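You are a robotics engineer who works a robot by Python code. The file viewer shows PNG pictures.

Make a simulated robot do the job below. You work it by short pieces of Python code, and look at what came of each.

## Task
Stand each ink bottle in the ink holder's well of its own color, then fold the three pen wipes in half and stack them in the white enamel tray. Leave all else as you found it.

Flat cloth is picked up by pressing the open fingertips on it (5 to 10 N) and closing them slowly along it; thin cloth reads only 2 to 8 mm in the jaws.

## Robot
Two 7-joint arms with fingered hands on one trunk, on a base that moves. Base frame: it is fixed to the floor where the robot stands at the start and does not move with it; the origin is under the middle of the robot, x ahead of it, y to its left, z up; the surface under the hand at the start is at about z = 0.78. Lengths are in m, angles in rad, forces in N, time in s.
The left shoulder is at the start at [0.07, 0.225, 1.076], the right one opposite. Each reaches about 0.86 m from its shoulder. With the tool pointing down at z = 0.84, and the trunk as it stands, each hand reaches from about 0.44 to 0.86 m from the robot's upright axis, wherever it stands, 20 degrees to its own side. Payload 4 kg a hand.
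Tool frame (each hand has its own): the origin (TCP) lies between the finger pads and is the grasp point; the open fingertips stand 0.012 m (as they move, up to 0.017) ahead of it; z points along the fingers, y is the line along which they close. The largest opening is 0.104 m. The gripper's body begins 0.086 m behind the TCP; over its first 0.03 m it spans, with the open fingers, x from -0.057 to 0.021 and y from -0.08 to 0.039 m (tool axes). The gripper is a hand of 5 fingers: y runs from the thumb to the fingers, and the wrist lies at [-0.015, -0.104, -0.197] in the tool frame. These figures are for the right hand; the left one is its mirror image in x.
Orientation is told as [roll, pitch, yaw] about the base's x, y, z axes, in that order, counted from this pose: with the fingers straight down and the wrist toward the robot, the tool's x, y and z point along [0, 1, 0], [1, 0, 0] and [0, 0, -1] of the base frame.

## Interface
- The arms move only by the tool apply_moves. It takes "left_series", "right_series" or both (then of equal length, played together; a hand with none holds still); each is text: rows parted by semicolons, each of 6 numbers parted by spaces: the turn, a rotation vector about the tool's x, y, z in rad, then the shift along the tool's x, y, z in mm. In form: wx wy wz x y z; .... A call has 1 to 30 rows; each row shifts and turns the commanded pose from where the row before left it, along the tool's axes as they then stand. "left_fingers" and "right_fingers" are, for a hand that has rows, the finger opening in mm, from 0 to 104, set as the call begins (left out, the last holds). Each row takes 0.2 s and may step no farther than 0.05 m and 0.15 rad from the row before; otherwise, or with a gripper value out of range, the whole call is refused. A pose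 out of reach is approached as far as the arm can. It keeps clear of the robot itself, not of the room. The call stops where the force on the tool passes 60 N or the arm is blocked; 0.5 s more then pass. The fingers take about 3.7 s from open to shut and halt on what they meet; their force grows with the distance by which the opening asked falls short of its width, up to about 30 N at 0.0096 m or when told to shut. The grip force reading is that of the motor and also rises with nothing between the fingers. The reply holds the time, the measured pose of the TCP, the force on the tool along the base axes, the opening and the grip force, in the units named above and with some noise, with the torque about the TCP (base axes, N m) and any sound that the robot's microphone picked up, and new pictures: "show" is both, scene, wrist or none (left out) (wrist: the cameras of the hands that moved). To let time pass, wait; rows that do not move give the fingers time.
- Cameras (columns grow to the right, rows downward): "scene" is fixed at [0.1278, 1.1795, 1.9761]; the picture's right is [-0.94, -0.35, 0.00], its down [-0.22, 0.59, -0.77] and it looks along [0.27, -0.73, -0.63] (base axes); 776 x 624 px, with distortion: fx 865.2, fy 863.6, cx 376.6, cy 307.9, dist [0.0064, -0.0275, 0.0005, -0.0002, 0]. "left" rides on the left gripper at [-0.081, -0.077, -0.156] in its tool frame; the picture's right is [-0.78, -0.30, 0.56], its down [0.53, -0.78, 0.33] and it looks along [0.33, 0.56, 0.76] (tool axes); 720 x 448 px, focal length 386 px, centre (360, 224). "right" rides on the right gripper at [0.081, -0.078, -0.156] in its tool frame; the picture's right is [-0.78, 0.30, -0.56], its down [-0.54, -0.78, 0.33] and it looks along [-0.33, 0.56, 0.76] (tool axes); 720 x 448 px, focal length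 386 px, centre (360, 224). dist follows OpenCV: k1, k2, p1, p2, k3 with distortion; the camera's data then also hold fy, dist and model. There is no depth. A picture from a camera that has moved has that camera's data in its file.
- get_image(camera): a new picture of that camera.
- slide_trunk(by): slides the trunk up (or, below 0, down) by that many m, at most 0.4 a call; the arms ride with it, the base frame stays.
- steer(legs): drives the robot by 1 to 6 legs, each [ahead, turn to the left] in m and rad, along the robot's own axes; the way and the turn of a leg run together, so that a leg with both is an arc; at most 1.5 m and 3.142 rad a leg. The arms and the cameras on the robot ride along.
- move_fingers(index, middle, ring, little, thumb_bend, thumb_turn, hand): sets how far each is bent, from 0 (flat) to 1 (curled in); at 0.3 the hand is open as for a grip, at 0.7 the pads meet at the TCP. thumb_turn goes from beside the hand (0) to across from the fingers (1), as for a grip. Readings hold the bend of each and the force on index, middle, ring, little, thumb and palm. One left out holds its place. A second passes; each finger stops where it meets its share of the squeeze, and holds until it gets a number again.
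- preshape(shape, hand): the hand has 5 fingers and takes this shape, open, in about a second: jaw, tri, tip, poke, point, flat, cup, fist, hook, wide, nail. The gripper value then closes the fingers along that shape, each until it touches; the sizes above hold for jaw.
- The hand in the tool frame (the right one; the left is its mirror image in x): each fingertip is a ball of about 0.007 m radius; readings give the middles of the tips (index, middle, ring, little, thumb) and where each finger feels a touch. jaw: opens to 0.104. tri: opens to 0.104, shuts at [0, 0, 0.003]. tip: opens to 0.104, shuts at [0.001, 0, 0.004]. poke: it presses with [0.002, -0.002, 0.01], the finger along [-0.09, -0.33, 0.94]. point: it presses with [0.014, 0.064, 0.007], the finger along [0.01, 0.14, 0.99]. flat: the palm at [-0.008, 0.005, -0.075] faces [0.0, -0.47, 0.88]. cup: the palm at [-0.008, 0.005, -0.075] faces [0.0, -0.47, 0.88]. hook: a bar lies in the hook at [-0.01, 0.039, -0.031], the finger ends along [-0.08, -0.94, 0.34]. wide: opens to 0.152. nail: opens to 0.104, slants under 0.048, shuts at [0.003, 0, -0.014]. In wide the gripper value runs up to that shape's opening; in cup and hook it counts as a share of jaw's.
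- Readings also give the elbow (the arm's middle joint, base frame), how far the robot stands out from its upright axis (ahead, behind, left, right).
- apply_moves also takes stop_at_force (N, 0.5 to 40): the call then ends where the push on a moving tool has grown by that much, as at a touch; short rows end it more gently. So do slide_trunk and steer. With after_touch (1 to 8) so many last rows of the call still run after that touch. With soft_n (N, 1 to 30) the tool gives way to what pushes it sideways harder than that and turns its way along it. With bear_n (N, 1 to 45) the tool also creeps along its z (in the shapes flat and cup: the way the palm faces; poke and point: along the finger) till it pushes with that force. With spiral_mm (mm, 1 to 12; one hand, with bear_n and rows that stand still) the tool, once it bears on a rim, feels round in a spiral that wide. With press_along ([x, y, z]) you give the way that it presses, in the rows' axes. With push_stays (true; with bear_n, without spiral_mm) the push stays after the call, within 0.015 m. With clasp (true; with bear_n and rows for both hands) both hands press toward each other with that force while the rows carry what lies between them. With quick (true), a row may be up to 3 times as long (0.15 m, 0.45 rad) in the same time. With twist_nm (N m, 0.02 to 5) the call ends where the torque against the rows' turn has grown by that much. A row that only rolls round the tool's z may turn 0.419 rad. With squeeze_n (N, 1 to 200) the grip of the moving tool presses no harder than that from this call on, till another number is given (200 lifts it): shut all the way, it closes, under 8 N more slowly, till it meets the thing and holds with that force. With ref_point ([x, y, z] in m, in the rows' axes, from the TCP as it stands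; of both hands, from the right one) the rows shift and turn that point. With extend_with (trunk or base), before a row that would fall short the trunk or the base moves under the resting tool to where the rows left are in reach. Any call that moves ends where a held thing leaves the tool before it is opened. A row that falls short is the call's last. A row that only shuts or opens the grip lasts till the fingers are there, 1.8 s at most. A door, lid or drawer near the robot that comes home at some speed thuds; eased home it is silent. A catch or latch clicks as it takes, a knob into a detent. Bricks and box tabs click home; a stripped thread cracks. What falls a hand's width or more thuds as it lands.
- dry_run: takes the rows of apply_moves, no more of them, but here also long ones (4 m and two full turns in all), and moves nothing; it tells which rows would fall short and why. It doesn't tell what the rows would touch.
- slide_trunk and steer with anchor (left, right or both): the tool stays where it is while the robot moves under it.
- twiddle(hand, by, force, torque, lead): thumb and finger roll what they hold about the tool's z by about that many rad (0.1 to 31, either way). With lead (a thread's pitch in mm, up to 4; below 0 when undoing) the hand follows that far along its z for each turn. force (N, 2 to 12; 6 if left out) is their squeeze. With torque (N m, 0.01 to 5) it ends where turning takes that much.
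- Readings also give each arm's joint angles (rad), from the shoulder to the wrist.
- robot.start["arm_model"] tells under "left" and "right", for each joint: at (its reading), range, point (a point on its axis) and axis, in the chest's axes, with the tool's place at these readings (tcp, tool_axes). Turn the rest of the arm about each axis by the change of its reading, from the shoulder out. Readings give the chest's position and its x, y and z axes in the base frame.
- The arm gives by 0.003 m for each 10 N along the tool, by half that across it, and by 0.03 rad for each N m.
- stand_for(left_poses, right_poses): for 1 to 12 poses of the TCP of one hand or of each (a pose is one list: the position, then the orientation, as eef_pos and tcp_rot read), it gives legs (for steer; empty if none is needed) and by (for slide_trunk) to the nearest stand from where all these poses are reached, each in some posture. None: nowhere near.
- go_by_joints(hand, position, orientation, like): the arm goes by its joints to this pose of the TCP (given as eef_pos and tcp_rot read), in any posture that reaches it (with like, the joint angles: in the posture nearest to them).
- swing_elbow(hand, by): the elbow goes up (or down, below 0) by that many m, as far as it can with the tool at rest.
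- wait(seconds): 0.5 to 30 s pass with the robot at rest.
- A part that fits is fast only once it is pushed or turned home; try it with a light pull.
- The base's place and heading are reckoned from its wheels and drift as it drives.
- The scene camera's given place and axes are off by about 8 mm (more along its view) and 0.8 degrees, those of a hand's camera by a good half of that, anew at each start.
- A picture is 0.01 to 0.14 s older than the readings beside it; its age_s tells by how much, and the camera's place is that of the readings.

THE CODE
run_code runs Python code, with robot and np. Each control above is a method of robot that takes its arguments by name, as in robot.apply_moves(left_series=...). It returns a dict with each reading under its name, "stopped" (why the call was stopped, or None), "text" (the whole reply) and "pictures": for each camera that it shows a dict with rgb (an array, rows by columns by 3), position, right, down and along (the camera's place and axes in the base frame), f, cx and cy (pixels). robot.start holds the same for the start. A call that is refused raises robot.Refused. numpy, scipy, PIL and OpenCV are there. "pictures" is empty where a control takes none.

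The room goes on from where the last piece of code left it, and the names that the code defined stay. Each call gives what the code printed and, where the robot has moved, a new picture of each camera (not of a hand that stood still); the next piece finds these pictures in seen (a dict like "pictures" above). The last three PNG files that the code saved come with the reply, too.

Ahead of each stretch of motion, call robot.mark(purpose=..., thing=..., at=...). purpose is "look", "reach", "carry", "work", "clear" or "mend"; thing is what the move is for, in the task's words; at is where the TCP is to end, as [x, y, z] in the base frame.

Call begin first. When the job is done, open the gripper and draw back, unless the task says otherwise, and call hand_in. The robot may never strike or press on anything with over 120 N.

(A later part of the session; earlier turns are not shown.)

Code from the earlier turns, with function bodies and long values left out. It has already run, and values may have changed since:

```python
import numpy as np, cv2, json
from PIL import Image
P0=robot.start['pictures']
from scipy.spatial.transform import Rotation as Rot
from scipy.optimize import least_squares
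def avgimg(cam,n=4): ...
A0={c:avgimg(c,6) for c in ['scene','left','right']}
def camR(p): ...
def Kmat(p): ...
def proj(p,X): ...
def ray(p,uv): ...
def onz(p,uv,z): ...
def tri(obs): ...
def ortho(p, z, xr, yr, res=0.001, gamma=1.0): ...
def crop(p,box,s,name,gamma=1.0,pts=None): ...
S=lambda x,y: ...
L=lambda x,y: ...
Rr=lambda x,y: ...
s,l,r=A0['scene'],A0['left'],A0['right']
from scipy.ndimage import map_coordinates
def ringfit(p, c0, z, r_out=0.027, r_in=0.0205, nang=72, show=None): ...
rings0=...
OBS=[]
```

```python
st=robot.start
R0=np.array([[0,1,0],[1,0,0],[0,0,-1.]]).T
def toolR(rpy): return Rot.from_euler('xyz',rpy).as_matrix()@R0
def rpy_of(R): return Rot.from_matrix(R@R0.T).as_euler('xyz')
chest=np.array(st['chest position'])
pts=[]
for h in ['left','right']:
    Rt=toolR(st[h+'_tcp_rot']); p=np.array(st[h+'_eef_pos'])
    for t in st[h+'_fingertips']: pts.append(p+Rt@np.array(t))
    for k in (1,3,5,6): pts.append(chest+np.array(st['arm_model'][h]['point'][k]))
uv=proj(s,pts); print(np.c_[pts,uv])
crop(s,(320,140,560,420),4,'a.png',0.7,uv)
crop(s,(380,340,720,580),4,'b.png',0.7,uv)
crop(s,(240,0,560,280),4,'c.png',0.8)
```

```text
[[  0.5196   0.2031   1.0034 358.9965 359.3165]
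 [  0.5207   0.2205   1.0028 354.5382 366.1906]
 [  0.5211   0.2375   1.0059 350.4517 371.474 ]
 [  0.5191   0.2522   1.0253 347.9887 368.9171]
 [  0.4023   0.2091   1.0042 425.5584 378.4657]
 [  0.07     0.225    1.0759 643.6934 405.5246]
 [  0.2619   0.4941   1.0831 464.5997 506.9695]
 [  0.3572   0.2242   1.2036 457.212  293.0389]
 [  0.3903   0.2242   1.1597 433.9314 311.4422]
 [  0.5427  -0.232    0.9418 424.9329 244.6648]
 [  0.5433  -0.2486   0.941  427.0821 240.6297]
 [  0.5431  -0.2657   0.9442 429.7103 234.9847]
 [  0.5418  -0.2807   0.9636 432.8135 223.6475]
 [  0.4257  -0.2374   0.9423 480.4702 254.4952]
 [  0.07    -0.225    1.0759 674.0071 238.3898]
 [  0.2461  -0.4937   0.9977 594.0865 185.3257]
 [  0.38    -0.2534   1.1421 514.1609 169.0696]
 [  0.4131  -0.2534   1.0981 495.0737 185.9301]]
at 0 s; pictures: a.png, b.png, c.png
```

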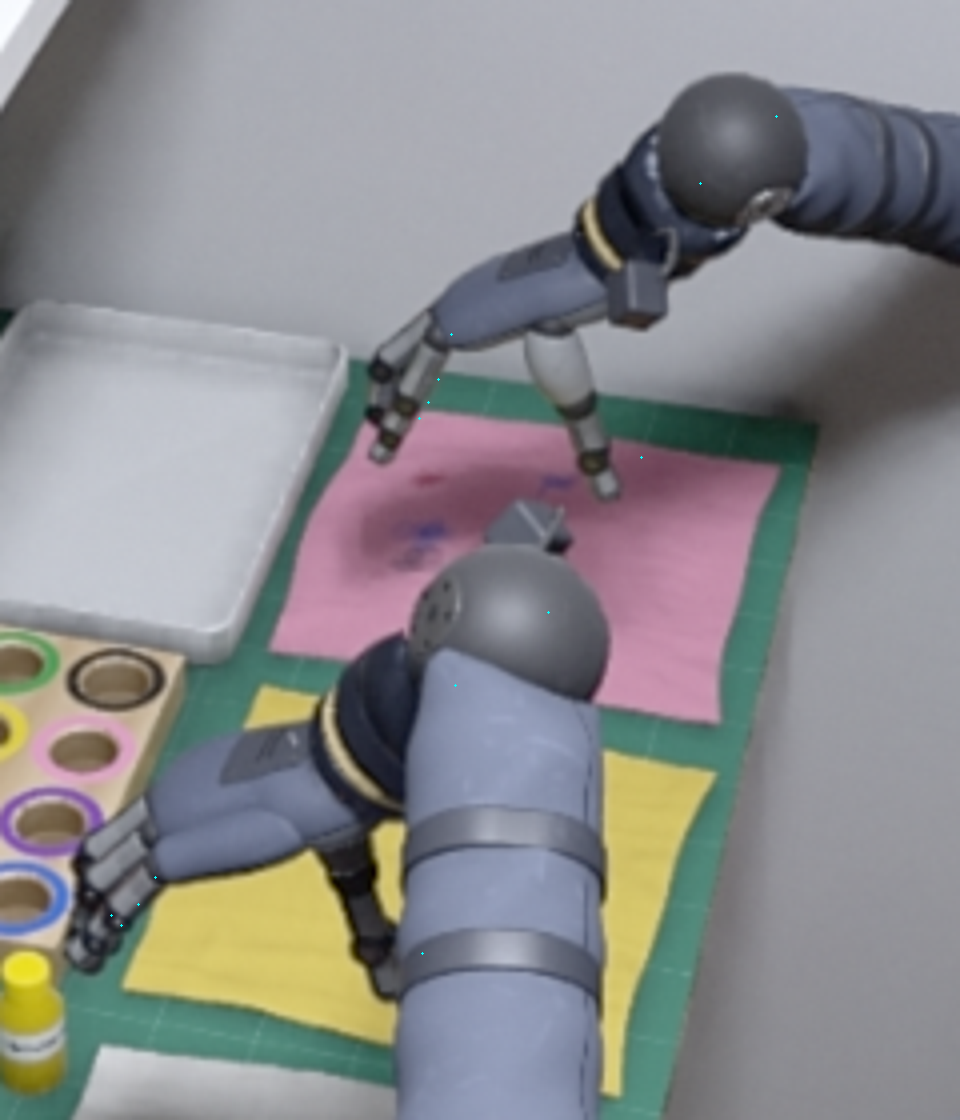

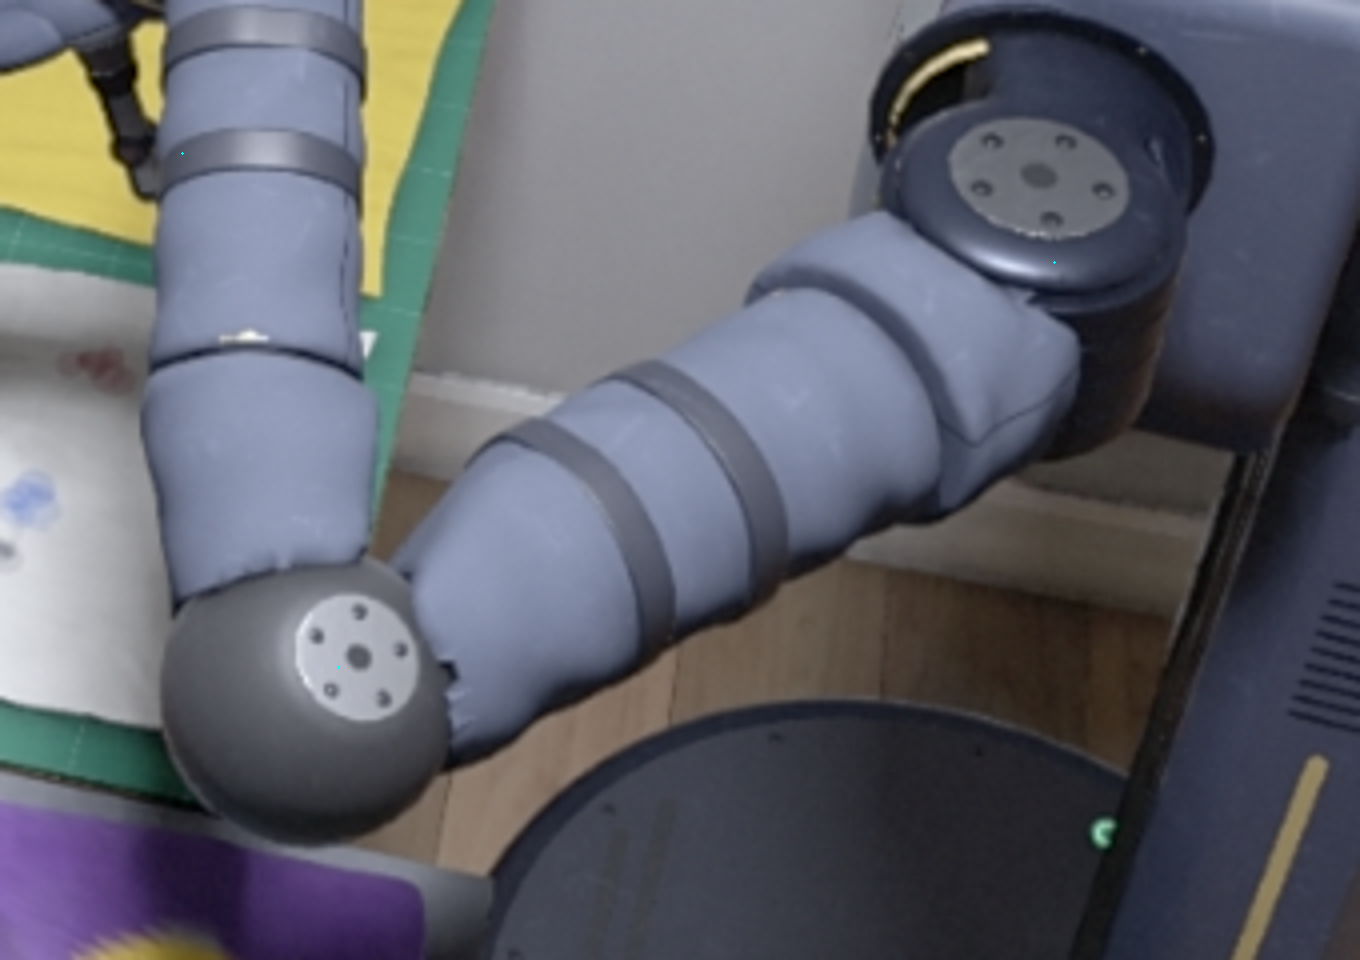

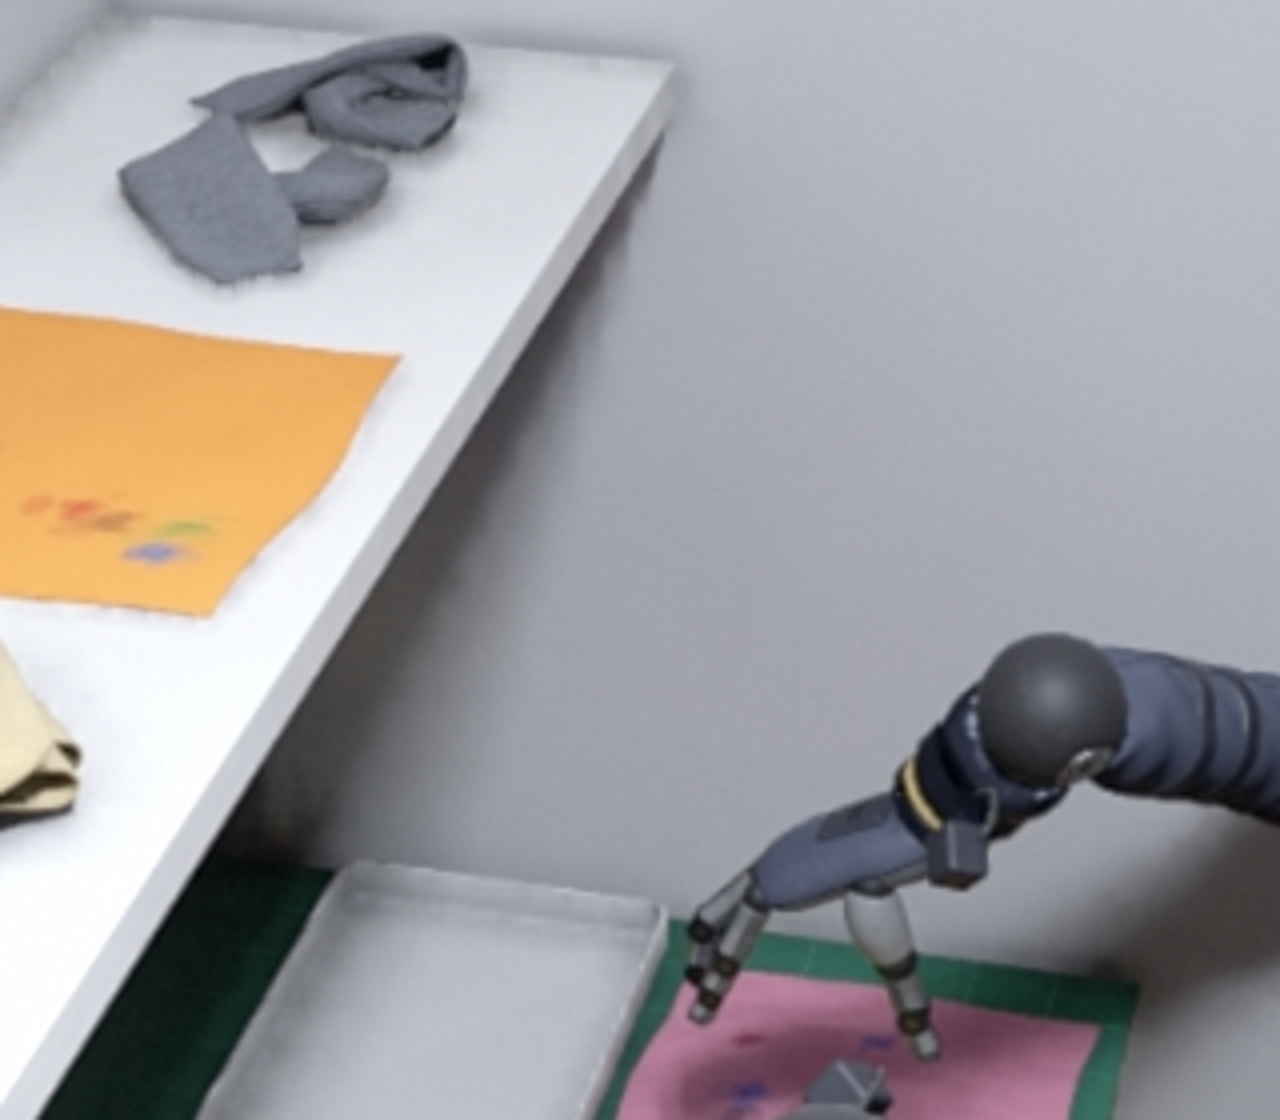

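```python
def corr(p,d):
    # d: 3 rot (cam axes), 3 trans (cam axes)
    R=camR(p); q=dict(p); Rn=Rot.from_rotvec(d[:3]).as_matrix()@R
    q['right'],q['down'],q['along']=Rn; q['position']=np.asarray(p['position'])+R.T@d[3:6]; return q
ring_idx=dict(red=(1,0),orange=(1,1),yellow=(1,2),green=(1,3),blue=(0,0),purple=(0,1),pink=(0,2),black=(0,3))
def ringpos(h,n):
    i,j=ring_idx[n]; ex=np.array([np.cos(h[3]),np.sin(h[3]),0]); ey=np.array([np.sin(h[3]),-np.cos(h[3]),0])
    return h[:3]+ex*i*h[4]+ey*j*h[4]
VIEWS=[] # (cam, picture, name, uv, sigma)
for n,c,uv in OBS: VIEWS.append((c,A0[c],'ring_'+n,uv,0.25 if c=='scene' else 0.35))
Sa=lambda x,y:(140+x/5,270+y/5); Lb=lambda x,y:(x/2,y/2)
man={'cap_yellow':[('scene',Sa(932,563)),('left',L(715,402))],'cap_pink':[('scene',Sa(503,485)),('left',L(467,147))],'cap_purple':[('scene',Sa(432,683)),('left',L(280,350))],
'cap_orange':[('scene',Sa(148,817)),('left',L(93,393))],'cap_blue':[('scene',Sa(332,440)),('left',L(407,50))],
'cap_black':[('scene',Sa(493,305))],'cap_red':[('scene',Sa(546,193))],'cap_green':[('scene',Sa(651,90))],
'tab_y1':[('scene',Sa(1055,585)),('left',L(987,425))],'tab_w1':[('scene',Sa(1026,657)),('left',L(873,510))],'tab_w2':[('scene',S(502,902)),('left',Lb(729,617))],
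'tab_y2':[('scene',Sa(1229,207)),('right',Rr(693,522))],'tab_p1':[('scene',Sa(1237,163)),('right',Rr(766,553))]}
for n,o in man.items():
    for c,uv in o: VIEWS.append((c,A0[c],n,np.array(uv),0.6))
Ka=lambda x,y:(320+x/4,140+y/4)
KNOWN=[('scene',s,[0.38,-0.2534,1.1421],Ka(733,150),1.0),('scene',s,[0.3572,0.2242,1.2036],Ka(508.5,643),1.2),('scene',s,[0.5427,-0.232,0.9418],Ka(381,451),0.8),('scene',s,[0.4257,-0.2374,0.9423],Ka(607,487),0.8),('scene',s,[0.4023,0.2091,1.0042],Ka(387,985),1.2),('scene',s,[0.2619,0.4941,1.0831],(380+305/4,340+700/4),1.5)]
CAL={c:np.zeros(6) for c in ['scene','left','right']}
HOLD=np.array([0.655,0.02,0.803,0.085,0.06]); ZT=0.78; ZC=0.845; PTS={}
def BA(zt_prior=(0.78,0.004),verbose=True):
    global HOLD,ZT,ZC
    names=sorted({v[2] for v in VIEWS if not v[2].startswith('ring_')})
    for n in names:
        if n not in PTS:
            v=[v for v in VIEWS if v[2]==n][0]; PTS[n]=onz(corr(v[1],CAL[v[0]]),v[3],ZC if n.startswith('cap') else ZT)
    x0=np.concatenate([CAL['scene'],CAL['left'],CAL['right'],HOLD,[ZT,ZC]]+[PTS[n][:2] for n in names])
    def un(x):
        cal=dict(scene=x[:6],left=x[6:12],right=x[12:18]); h=x[18:23]
        P={n:np.array([x[25+2*i],x[26+2*i],x[24] if n.startswith('cap') else x[23]+0.0015]) for i,n in enumerate(names)}
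        return cal,h,P
    def f(x):
        cal,h,P=un(x); res=[]; cache={}
        def cc(c,p):
            if id(p) not in cache: cache[id(p)]=corr(p,cal[c])
            return cache[id(p)]
        for c,p,n,uv,sg in VIEWS:
            X=ringpos(h,n[5:]) if n.startswith('ring_') else P[n]
            res+=list((proj(cc(c,p),X)[0]-uv)/sg)
        for c,p,X,uv,sg in KNOWN: res+=list((proj(cc(c,p),X)[0]-uv)/sg)
        res+=list(cal['scene'][:3]/0.012)+list(cal['scene'][3:]/0.01)
        for c in ['left','right']: res+=list(cal[c][:3]/0.006)+list(cal[c][3:]/0.004)
        res+=[(x[23]-zt_prior[0])/zt_prior[1]]
        return np.array(res)
    o=least_squares(f,x0,loss='soft_l1',x_scale=0.01)
    cal,HOLD,P=un(o.x); CAL.update(cal); PTS.update(P); ZT,ZC=o.x[23:25]
    sd=np.sqrt(np.diag(np.linalg.inv(o.jac.T@o.jac)))
    if verbose:
        print('cal',CAL); print('hold',HOLD,sd[18:23],'ZT',ZT,'ZC',ZC,sd[23:25],'rms',np.sqrt(np.mean(o.fun**2)))
        for i,n in enumerate(names): print(n,PTS[n],sd[25+2*i:27+2*i])
    return o
o=BA(); print(np.round(o.fun,1))
sc=corr(s,CAL['scene']); lc=corr(l,CAL['left']); rc=corr(r,CAL['right'])
Kc=lambda x,y:(240+x/4,y/4)
c1=onz(sc,Ka(820,424),ZT); c2=onz(sc,Kc(215,855),ZT); print('desk right edge',c1,c2, onz(rc,(510,146),ZT))
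print('desk front', onz(sc,(380+372/4,340+535/4),ZT))
print('back wall', onz(lc,Lb(610,255),ZT),onz(lc,Lb(860,3),ZT),onz(rc,Rr(860,5),ZT))
print('skirting foot',onz(sc,(380+400/4,340+472/4),0),onz(sc,(380+1190/4,340+612/4),0))
d=(c2-c1)/np.linalg.norm(c2-c1); nrm=np.array([-d[1],d[0],0])
for uv in [Kc(675,63),Kc(672,115),Kc(110,15)]:
    v=ray(sc,uv); t=((c1-sc['position'])@nrm)/(v@nrm); print('shelf on wall',sc['position']+t*v)
```

```text
cal {'scene': array([-0.009 , -0.0079, -0.0076,  0.0039, -0.0007, -0.0024]), 'left': array([-0.0056,  0.0016, -0.0013,  0.0034, -0.0011, -0.0024]), 'right': array([-0.0055, -0.003 ,  0.0018,  0.0016,  0.0003, -0.0008])}
hold [0.6522 0.0159 0.8075 0.0837 0.0596] [0.002  0.0027 0.0028 0.0033 0.0003] ZT 0.7831768865937525 ZC 0.846601098973558 [0.0028 0.0028] rms 0.3784059782472162
cap_black [0.8346 0.0199 0.8466] [0.003  0.0035]
cap_blue [0.8582 0.1119 0.8466] [0.0029 0.0029]
cap_green [ 0.8354 -0.1312  0.8466] [0.003  0.0039]
cap_orange [0.8215 0.3126 0.8466] [0.0031 0.0029]
cap_pink [0.7825 0.115  0.8466] [0.0026 0.0027]
cap_purple [0.7589 0.2199 0.8466] [0.0026 0.0027]
cap_red [ 0.8465 -0.0524  0.8466] [0.0031 0.0037]
cap_yellow [0.6109 0.1    0.8466] [0.0019 0.0026]
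tab_p1 [ 0.6069 -0.2424  0.7847] [0.0021 0.0035]
tab_w1 [0.5831 0.0771 0.7847] [0.002  0.0026]
tab_w2 [0.5576 0.3236 0.7847] [0.0023 0.0026]
tab_y1 [0.5873 0.0357 0.7847] [0.002  0.0027]
tab_y2 [ 0.6004 -0.2116  0.7847] [0.002  0.0034]
[-0.1  0.2 -0.1  0.4  0.2  0.4 -0.  -0.1 -0.3 -0.3  0.4  0.4 -0.  -0.1  0.3 -0.4  0.2 -0.2 -0.1 -0.5  0.5 -0.1  0.   0.2 -0.8  0.  -0.3  0.2 -0.1  0.1  0.2
 -0.4  0.   0.3  0.1 -0.1 -0.3  0.1  0.1  0.1 -0.   0.1  0.  -0.  -0.2  0.3  0.3  0.   0.8  0.4 -0.8 -0.8 -0.2 -1.4  0.1  0.5 -0.  -0.  -0.  -0.  -0.  -0.
 -0.3 -0.3  0.1  0.2  0.   0.  -0.  -0.  -0.4  0.2  0.4  0.1 -0.1 -0.3 -0.1  0.1  0.2 -0.3 -0.1 -0.1  0.4 -0.7  0.2  0.   0.5 -0.2 -0.9  0.3  0.   0.  -0.1
 -0.3 -0.8 -0.7 -0.6  0.4 -0.1 -0.2 -0.9  0.3 -0.2  0.8 -0.3 -0.6 -0.9 -0.5  0.3  0.4  0.1 -0.2  0.8]
desk right edge [ 0.3663 -0.563   0.7832] [ 0.9515 -0.5077  0.7832] [ 0.9663 -0.5105  0.7832]
desk front [0.304  0.1682 0.7832]
back wall [0.8901 0.3222 0.7832] [0.9254 0.0588 0.7832] [ 0.9438 -0.1534  0.7832]
skirting foot [ 0.4179 -0.5606  0.    ] [-0.1502 -0.6228  0.    ]
shelf on wall [ 0.665  -0.5348  1.3189]
shelf on wall [ 0.6659 -0.5347  1.291 ]
shelf on wall [ 0.9769 -0.5053  1.3171]
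at 0 s; pictures: none, as the robot has not moved
```

```python
AM={h:{k:np.array(v) for k,v in st['arm_model'][h].items()} for h in ['left','right']}
def fk(h,q):
    m=AM[h]; R=np.eye(3); t=np.zeros(3); P=[]; Ax=[]
    for i in range(7):
        a=m['axis'][i]/np.linalg.norm(m['axis'][i]); p=m['point'][i]
        P.append(R@p+t); Ax.append(R@a)
        d=q[i]-m['at'][i]; K=np.array([[0,-a[2],a[1]],[a[2],0,-a[0]],[-a[1],a[0],0]]); Ri=np.eye(3)+np.sin(d)*K+(1-np.cos(d))*K@K
        t=R@(p-Ri@p)+t; R=R@Ri
    return R@m['tcp']+t, R@m['tool_axes'].T, np.array(P), np.array(Ax)
def rows_between(p0,Ra,poses):
    out=[]; p=np.array(p0,float); R=Ra
    for pn,Rn in poses:
        w=Rot.from_matrix(R.T@Rn).as_rotvec(); d=R.T@(np.array(pn)-p)*1000
        out.append(' '.join(['%.5f'%x for x in w]+['%.2f'%x for x in d])); p=np.array(pn,float); R=Rn
    return ';'.join(out)
pl=np.array(st['left_eef_pos']); pr=np.array(st['right_eef_pos'])
d=robot.dry_run(left_series=rows_between(pl,R0,[([0.858,0.112,0.84],toolR([0,0,-0.15]))])); print(d)
d=robot.dry_run(right_series=rows_between(pr,R0,[([0.5,-0.46,0.79],toolR([0,0,0]))])); print(d)
print(robot.stand_for(left_poses=[[0.858,0.112,0.84,0,0,-0.15],[0.835,-0.131,0.84,0,0,-0.4],[0.611,0.1,0.84,0,0,-0.1]]))
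print([m for m in dir(robot) if not m.startswith('_')])
```

```text
{'stopped': None, 'text': 'left hand would fall short: row 1 (row 1: the arm is stretched; short by 0.055 m and 0.017 rad; no clear posture reaches the last pose from here; it does with the base 0.1 m ahead and 0.0 to the left; with extend_with the robot looks for a place from which the rows are in reach)\nleft fingertips at the last pose, as now bent (base frame): [[0.914, 0.098, 0.837], [0.918, 0.114, 0.836], [0.921, 0.131, 0.84], [0.921, 0.146, 0.859], [0.799, 0.121, 0.838]]', 'left hand would fall short': 'row 1 (row 1: the arm is stretched; short by 0.055 m and 0.017 rad; no clear posture reaches the last pose from here; it does with the base 0.1 m ahead and 0.0 to the left; with extend_with the robot looks for a place from which the rows are in reach)', 'left fingertips at the last pose, as now bent (base frame)': [[0.914, 0.098, 0.837], [0.918, 0.114, 0.836], [0.921, 0.131, 0.84], [0.921, 0.146, 0.859], [0.799, 0.121, 0.838]], 'pictures': {}}
{'stopped': None, 'text': 'every row is in reach\nright fingertips at the last pose, as now bent (base frame): [[0.558, -0.454, 0.787], [0.559, -0.471, 0.786], [0.559, -0.488, 0.79], [0.557, -0.503, 0.809], [0.441, -0.46, 0.788]]', 'every row is in reach': '', 'right fingertips at the last pose, as now bent (base frame)': [[0.558, -0.454, 0.787], [0.559, -0.471, 0.786], [0.559, -0.488, 0.79], [0.557, -0.503, 0.809], [0.441, -0.46, 0.788]], 'pictures': {}}
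{'stopped': None, 'text': 'legs: [[0.0, -0.464], [0.1677, 0.0], [0.0, 0.202]]\nby: 0.0', 'legs': [[0.0, -0.464], [0.1677, 0.0], [0.0, 0.202]], 'by': 0.0, 'pictures': {}}
['Refused', 'start']
at 0 s; pictures: scene
```

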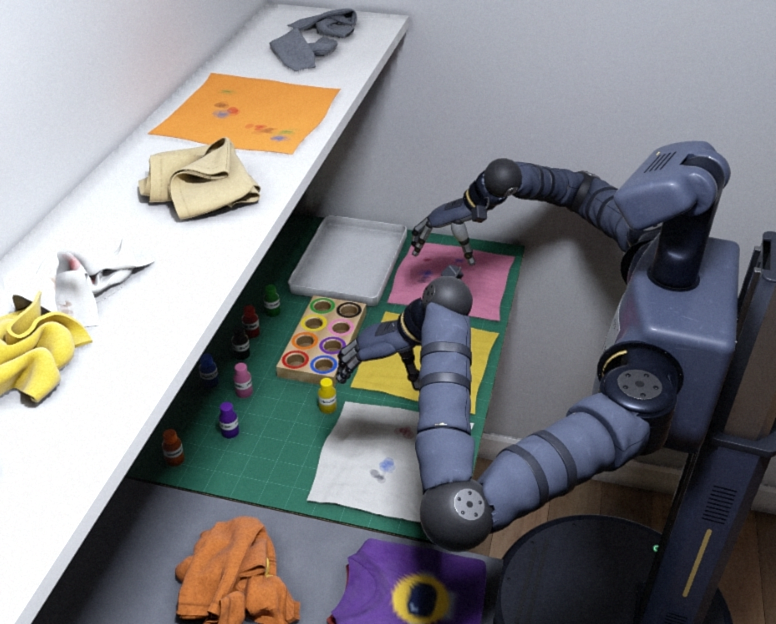

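```python
def circ(c,rad,n=60,R=np.eye(3)):
    th=np.linspace(0,2*np.pi,n,endpoint=False); return np.asarray(c)+np.stack([rad*np.cos(th),rad*np.sin(th),0*th],1)@R.T
def overlay(p,curves,box,sc_,name,gamma=0.8):
    a=255*(np.clip(np.asarray(p['rgb']).astype(float),0,255)/255)**gamma
    im=Image.fromarray(a.astype(np.uint8)).crop(box); im=im.resize((int(im.width*sc_),int(im.height*sc_)),Image.BICUBIC); a=np.array(im)
    for cv in curves:
        for u,v in proj(p,cv): 
            if abs(u)<5000 and abs(v)<5000: cv2.circle(a,(int(round((u-box[0])*sc_-.5)),int(round((v-box[1])*sc_-.5))),1,(255,0,255),-1)
    if name: Image.fromarray(a).save(name)
    return a
def bottle(xy,z0,rb=0.0155,rc_=0.0098,H=0.0634):
    x,y=xy[:2]; return [circ([x,y,z0+0.001],rb),circ([x,y,z0+0.040],rb),circ([x,y,z0+H],rc_),circ([x,y,z0+H-0.015],rc_)]
cur=bottle(PTS['cap_yellow'],ZT)
for n in ['blue','purple','red']:
    c=ringpos(HOLD,n); cur+=[circ(c,0.0175),circ(c-[0,0,0.02],0.0175)]
overlay(lc,cur,(470,0,670,190),6,'a.png')
crop(lc,(470,0,670,190),6,'b.png')
overlay(lc,sum([bottle(PTS['cap_'+n],ZT) for n in ['pink','purple','orange','blue','black']],[]),(270,0,510,175),6,'c.png')
```

```text
at 0 s; pictures: a.png, b.png, c.png
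```

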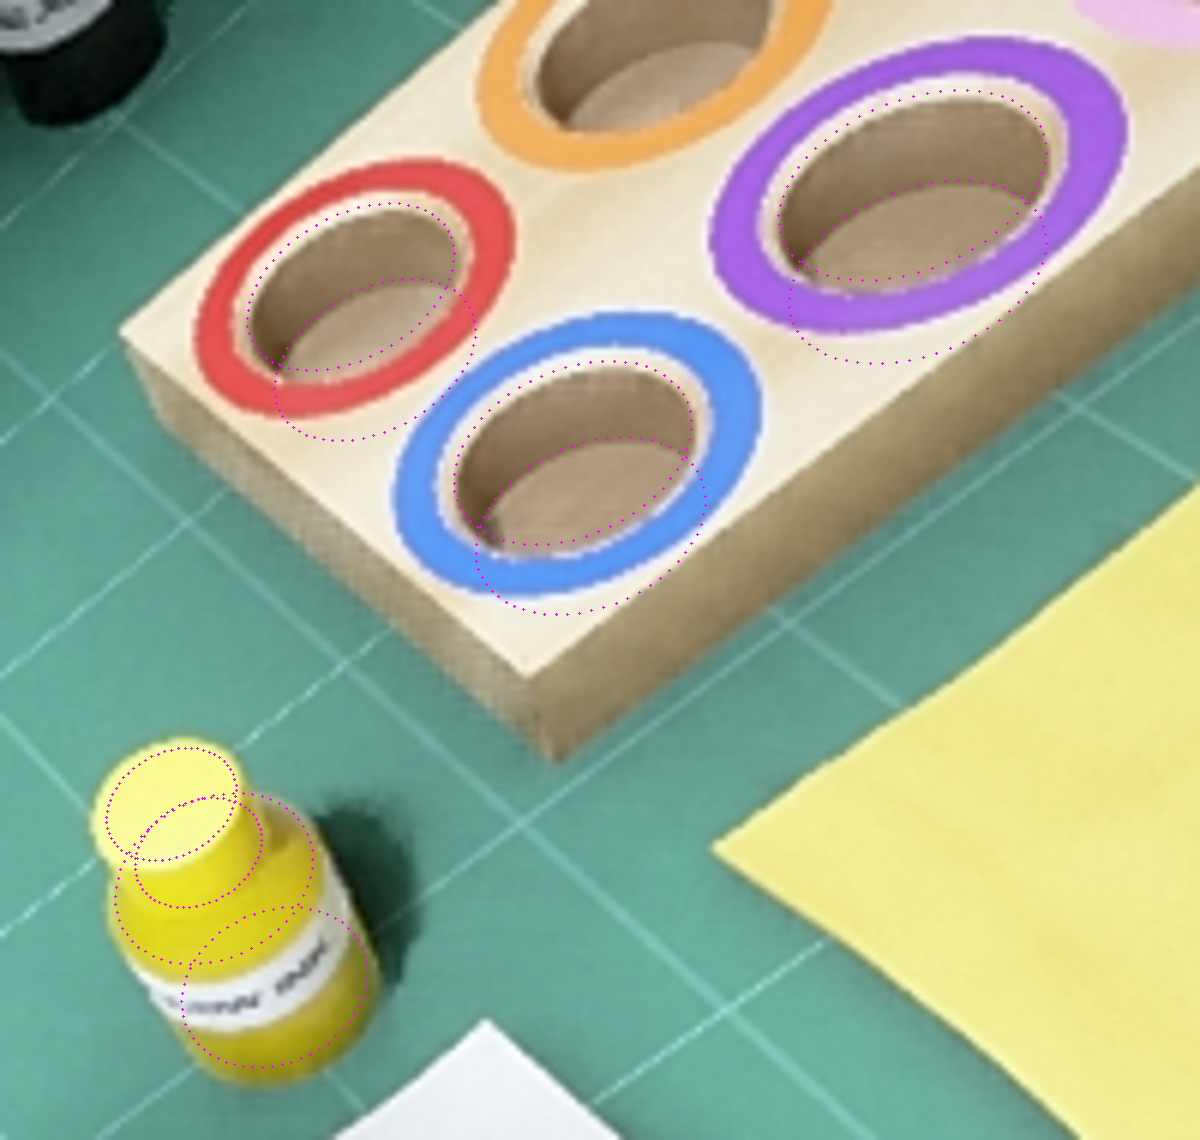

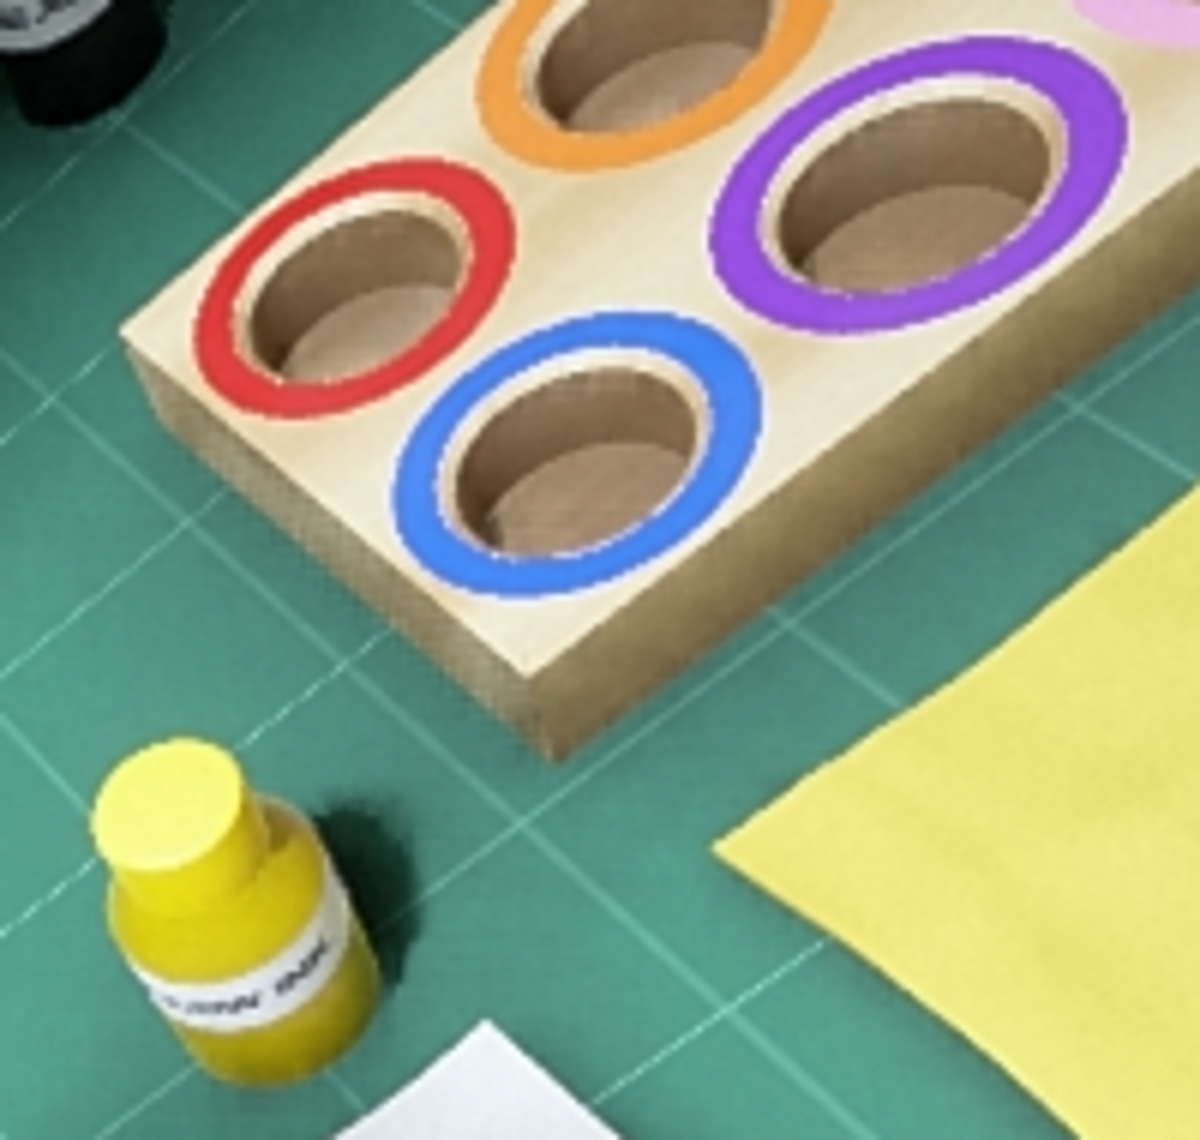

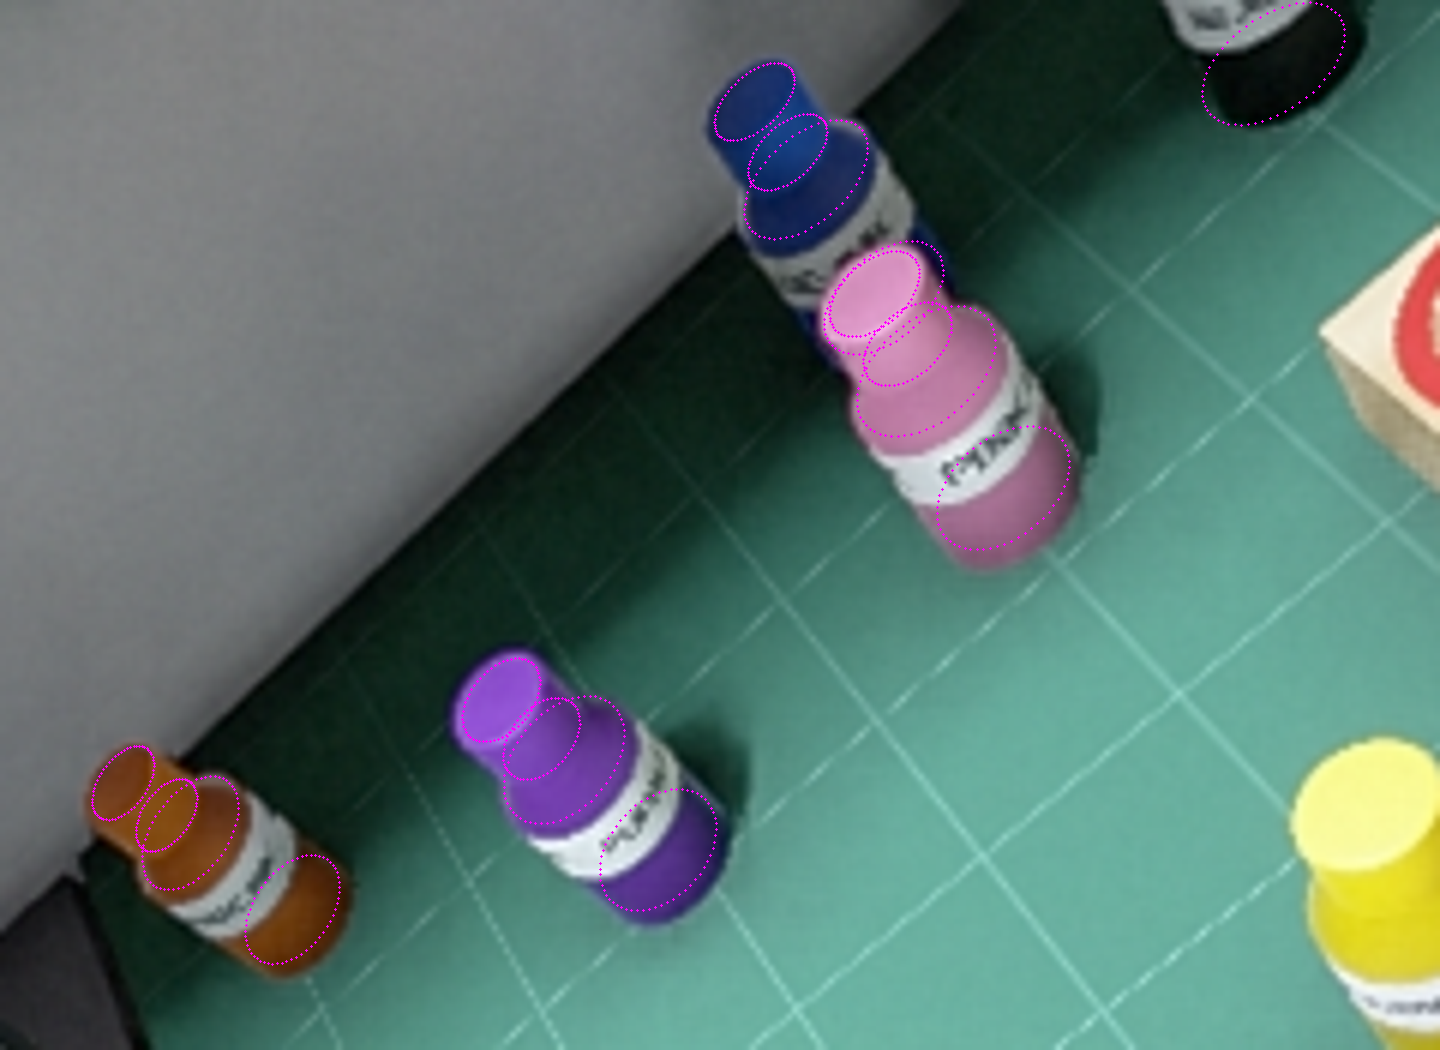

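```python
TH=0.087
def W(u,v,z=0): return np.array([u*np.cos(TH)-v*np.sin(TH),u*np.sin(TH)+v*np.cos(TH),z])
def UV(p): p=np.asarray(p); return np.array([p[0]*np.cos(TH)+p[1]*np.sin(TH),-p[0]*np.sin(TH)+p[1]*np.cos(TH),p[2]])
def dortho(p,z,ur,vr,res=0.001,gamma=0.8,grid=0.05,name=None):
    us=np.arange(ur[1],ur[0]+res/2,-res)-res/2; vs=np.arange(vr[1],vr[0]+res/2,-res)-res/2
    U,V=np.meshgrid(us,vs,indexing='ij')
    pts=np.stack([U.ravel()*np.cos(TH)-V.ravel()*np.sin(TH),U.ravel()*np.sin(TH)+V.ravel()*np.cos(TH),np.full(U.size,z)],1)
    uv=proj(p,pts).astype(np.float32)-0.5; uv[((pts-p['position'])@p['along'])<=0.01]=-100
    im=cv2.remap(np.asarray(p['rgb']).astype(np.float32),uv[:,0].reshape(U.shape),uv[:,1].reshape(U.shape),cv2.INTER_CUBIC)
    im=np.ascontiguousarray((255*(np.clip(im,0,255)/255)**gamma).astype(np.uint8))
    if grid:
        for u in np.arange(np.ceil(ur[0]/grid)*grid,ur[1],grid):
            y=int((ur[1]-u)/res); cv2.putText(im,'%.2f'%u,(2,y+4),0,0.4,(255,0,0),1)
            for v in np.arange(np.ceil(vr[0]/grid)*grid,vr[1],grid):
                cv2.drawMarker(im,(int((vr[1]-v)/res),y),(255,0,0),cv2.MARKER_CROSS,5,1)
        for v in np.arange(np.ceil(vr[0]/grid)*grid,vr[1],grid): cv2.putText(im,'%.2f'%v,(int((vr[1]-v)/res)-16,12),0,0.4,(255,0,0),1)
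    if name: Image.fromarray(im).save(name)
    return im
dortho(sc,ZT,(0.28,0.95),(-0.65,0.35),0.0007,name='a.png')
dortho(sc,ZT+0.025,(0.5,0.9),(-0.65,-0.2),0.0005,name='b.png')
dortho(rc,ZT+0.025,(0.5,0.9),(-0.65,-0.2),0.0005,name='c.png')
```

```text
at 0 s; pictures: a.png, b.png, c.png
```

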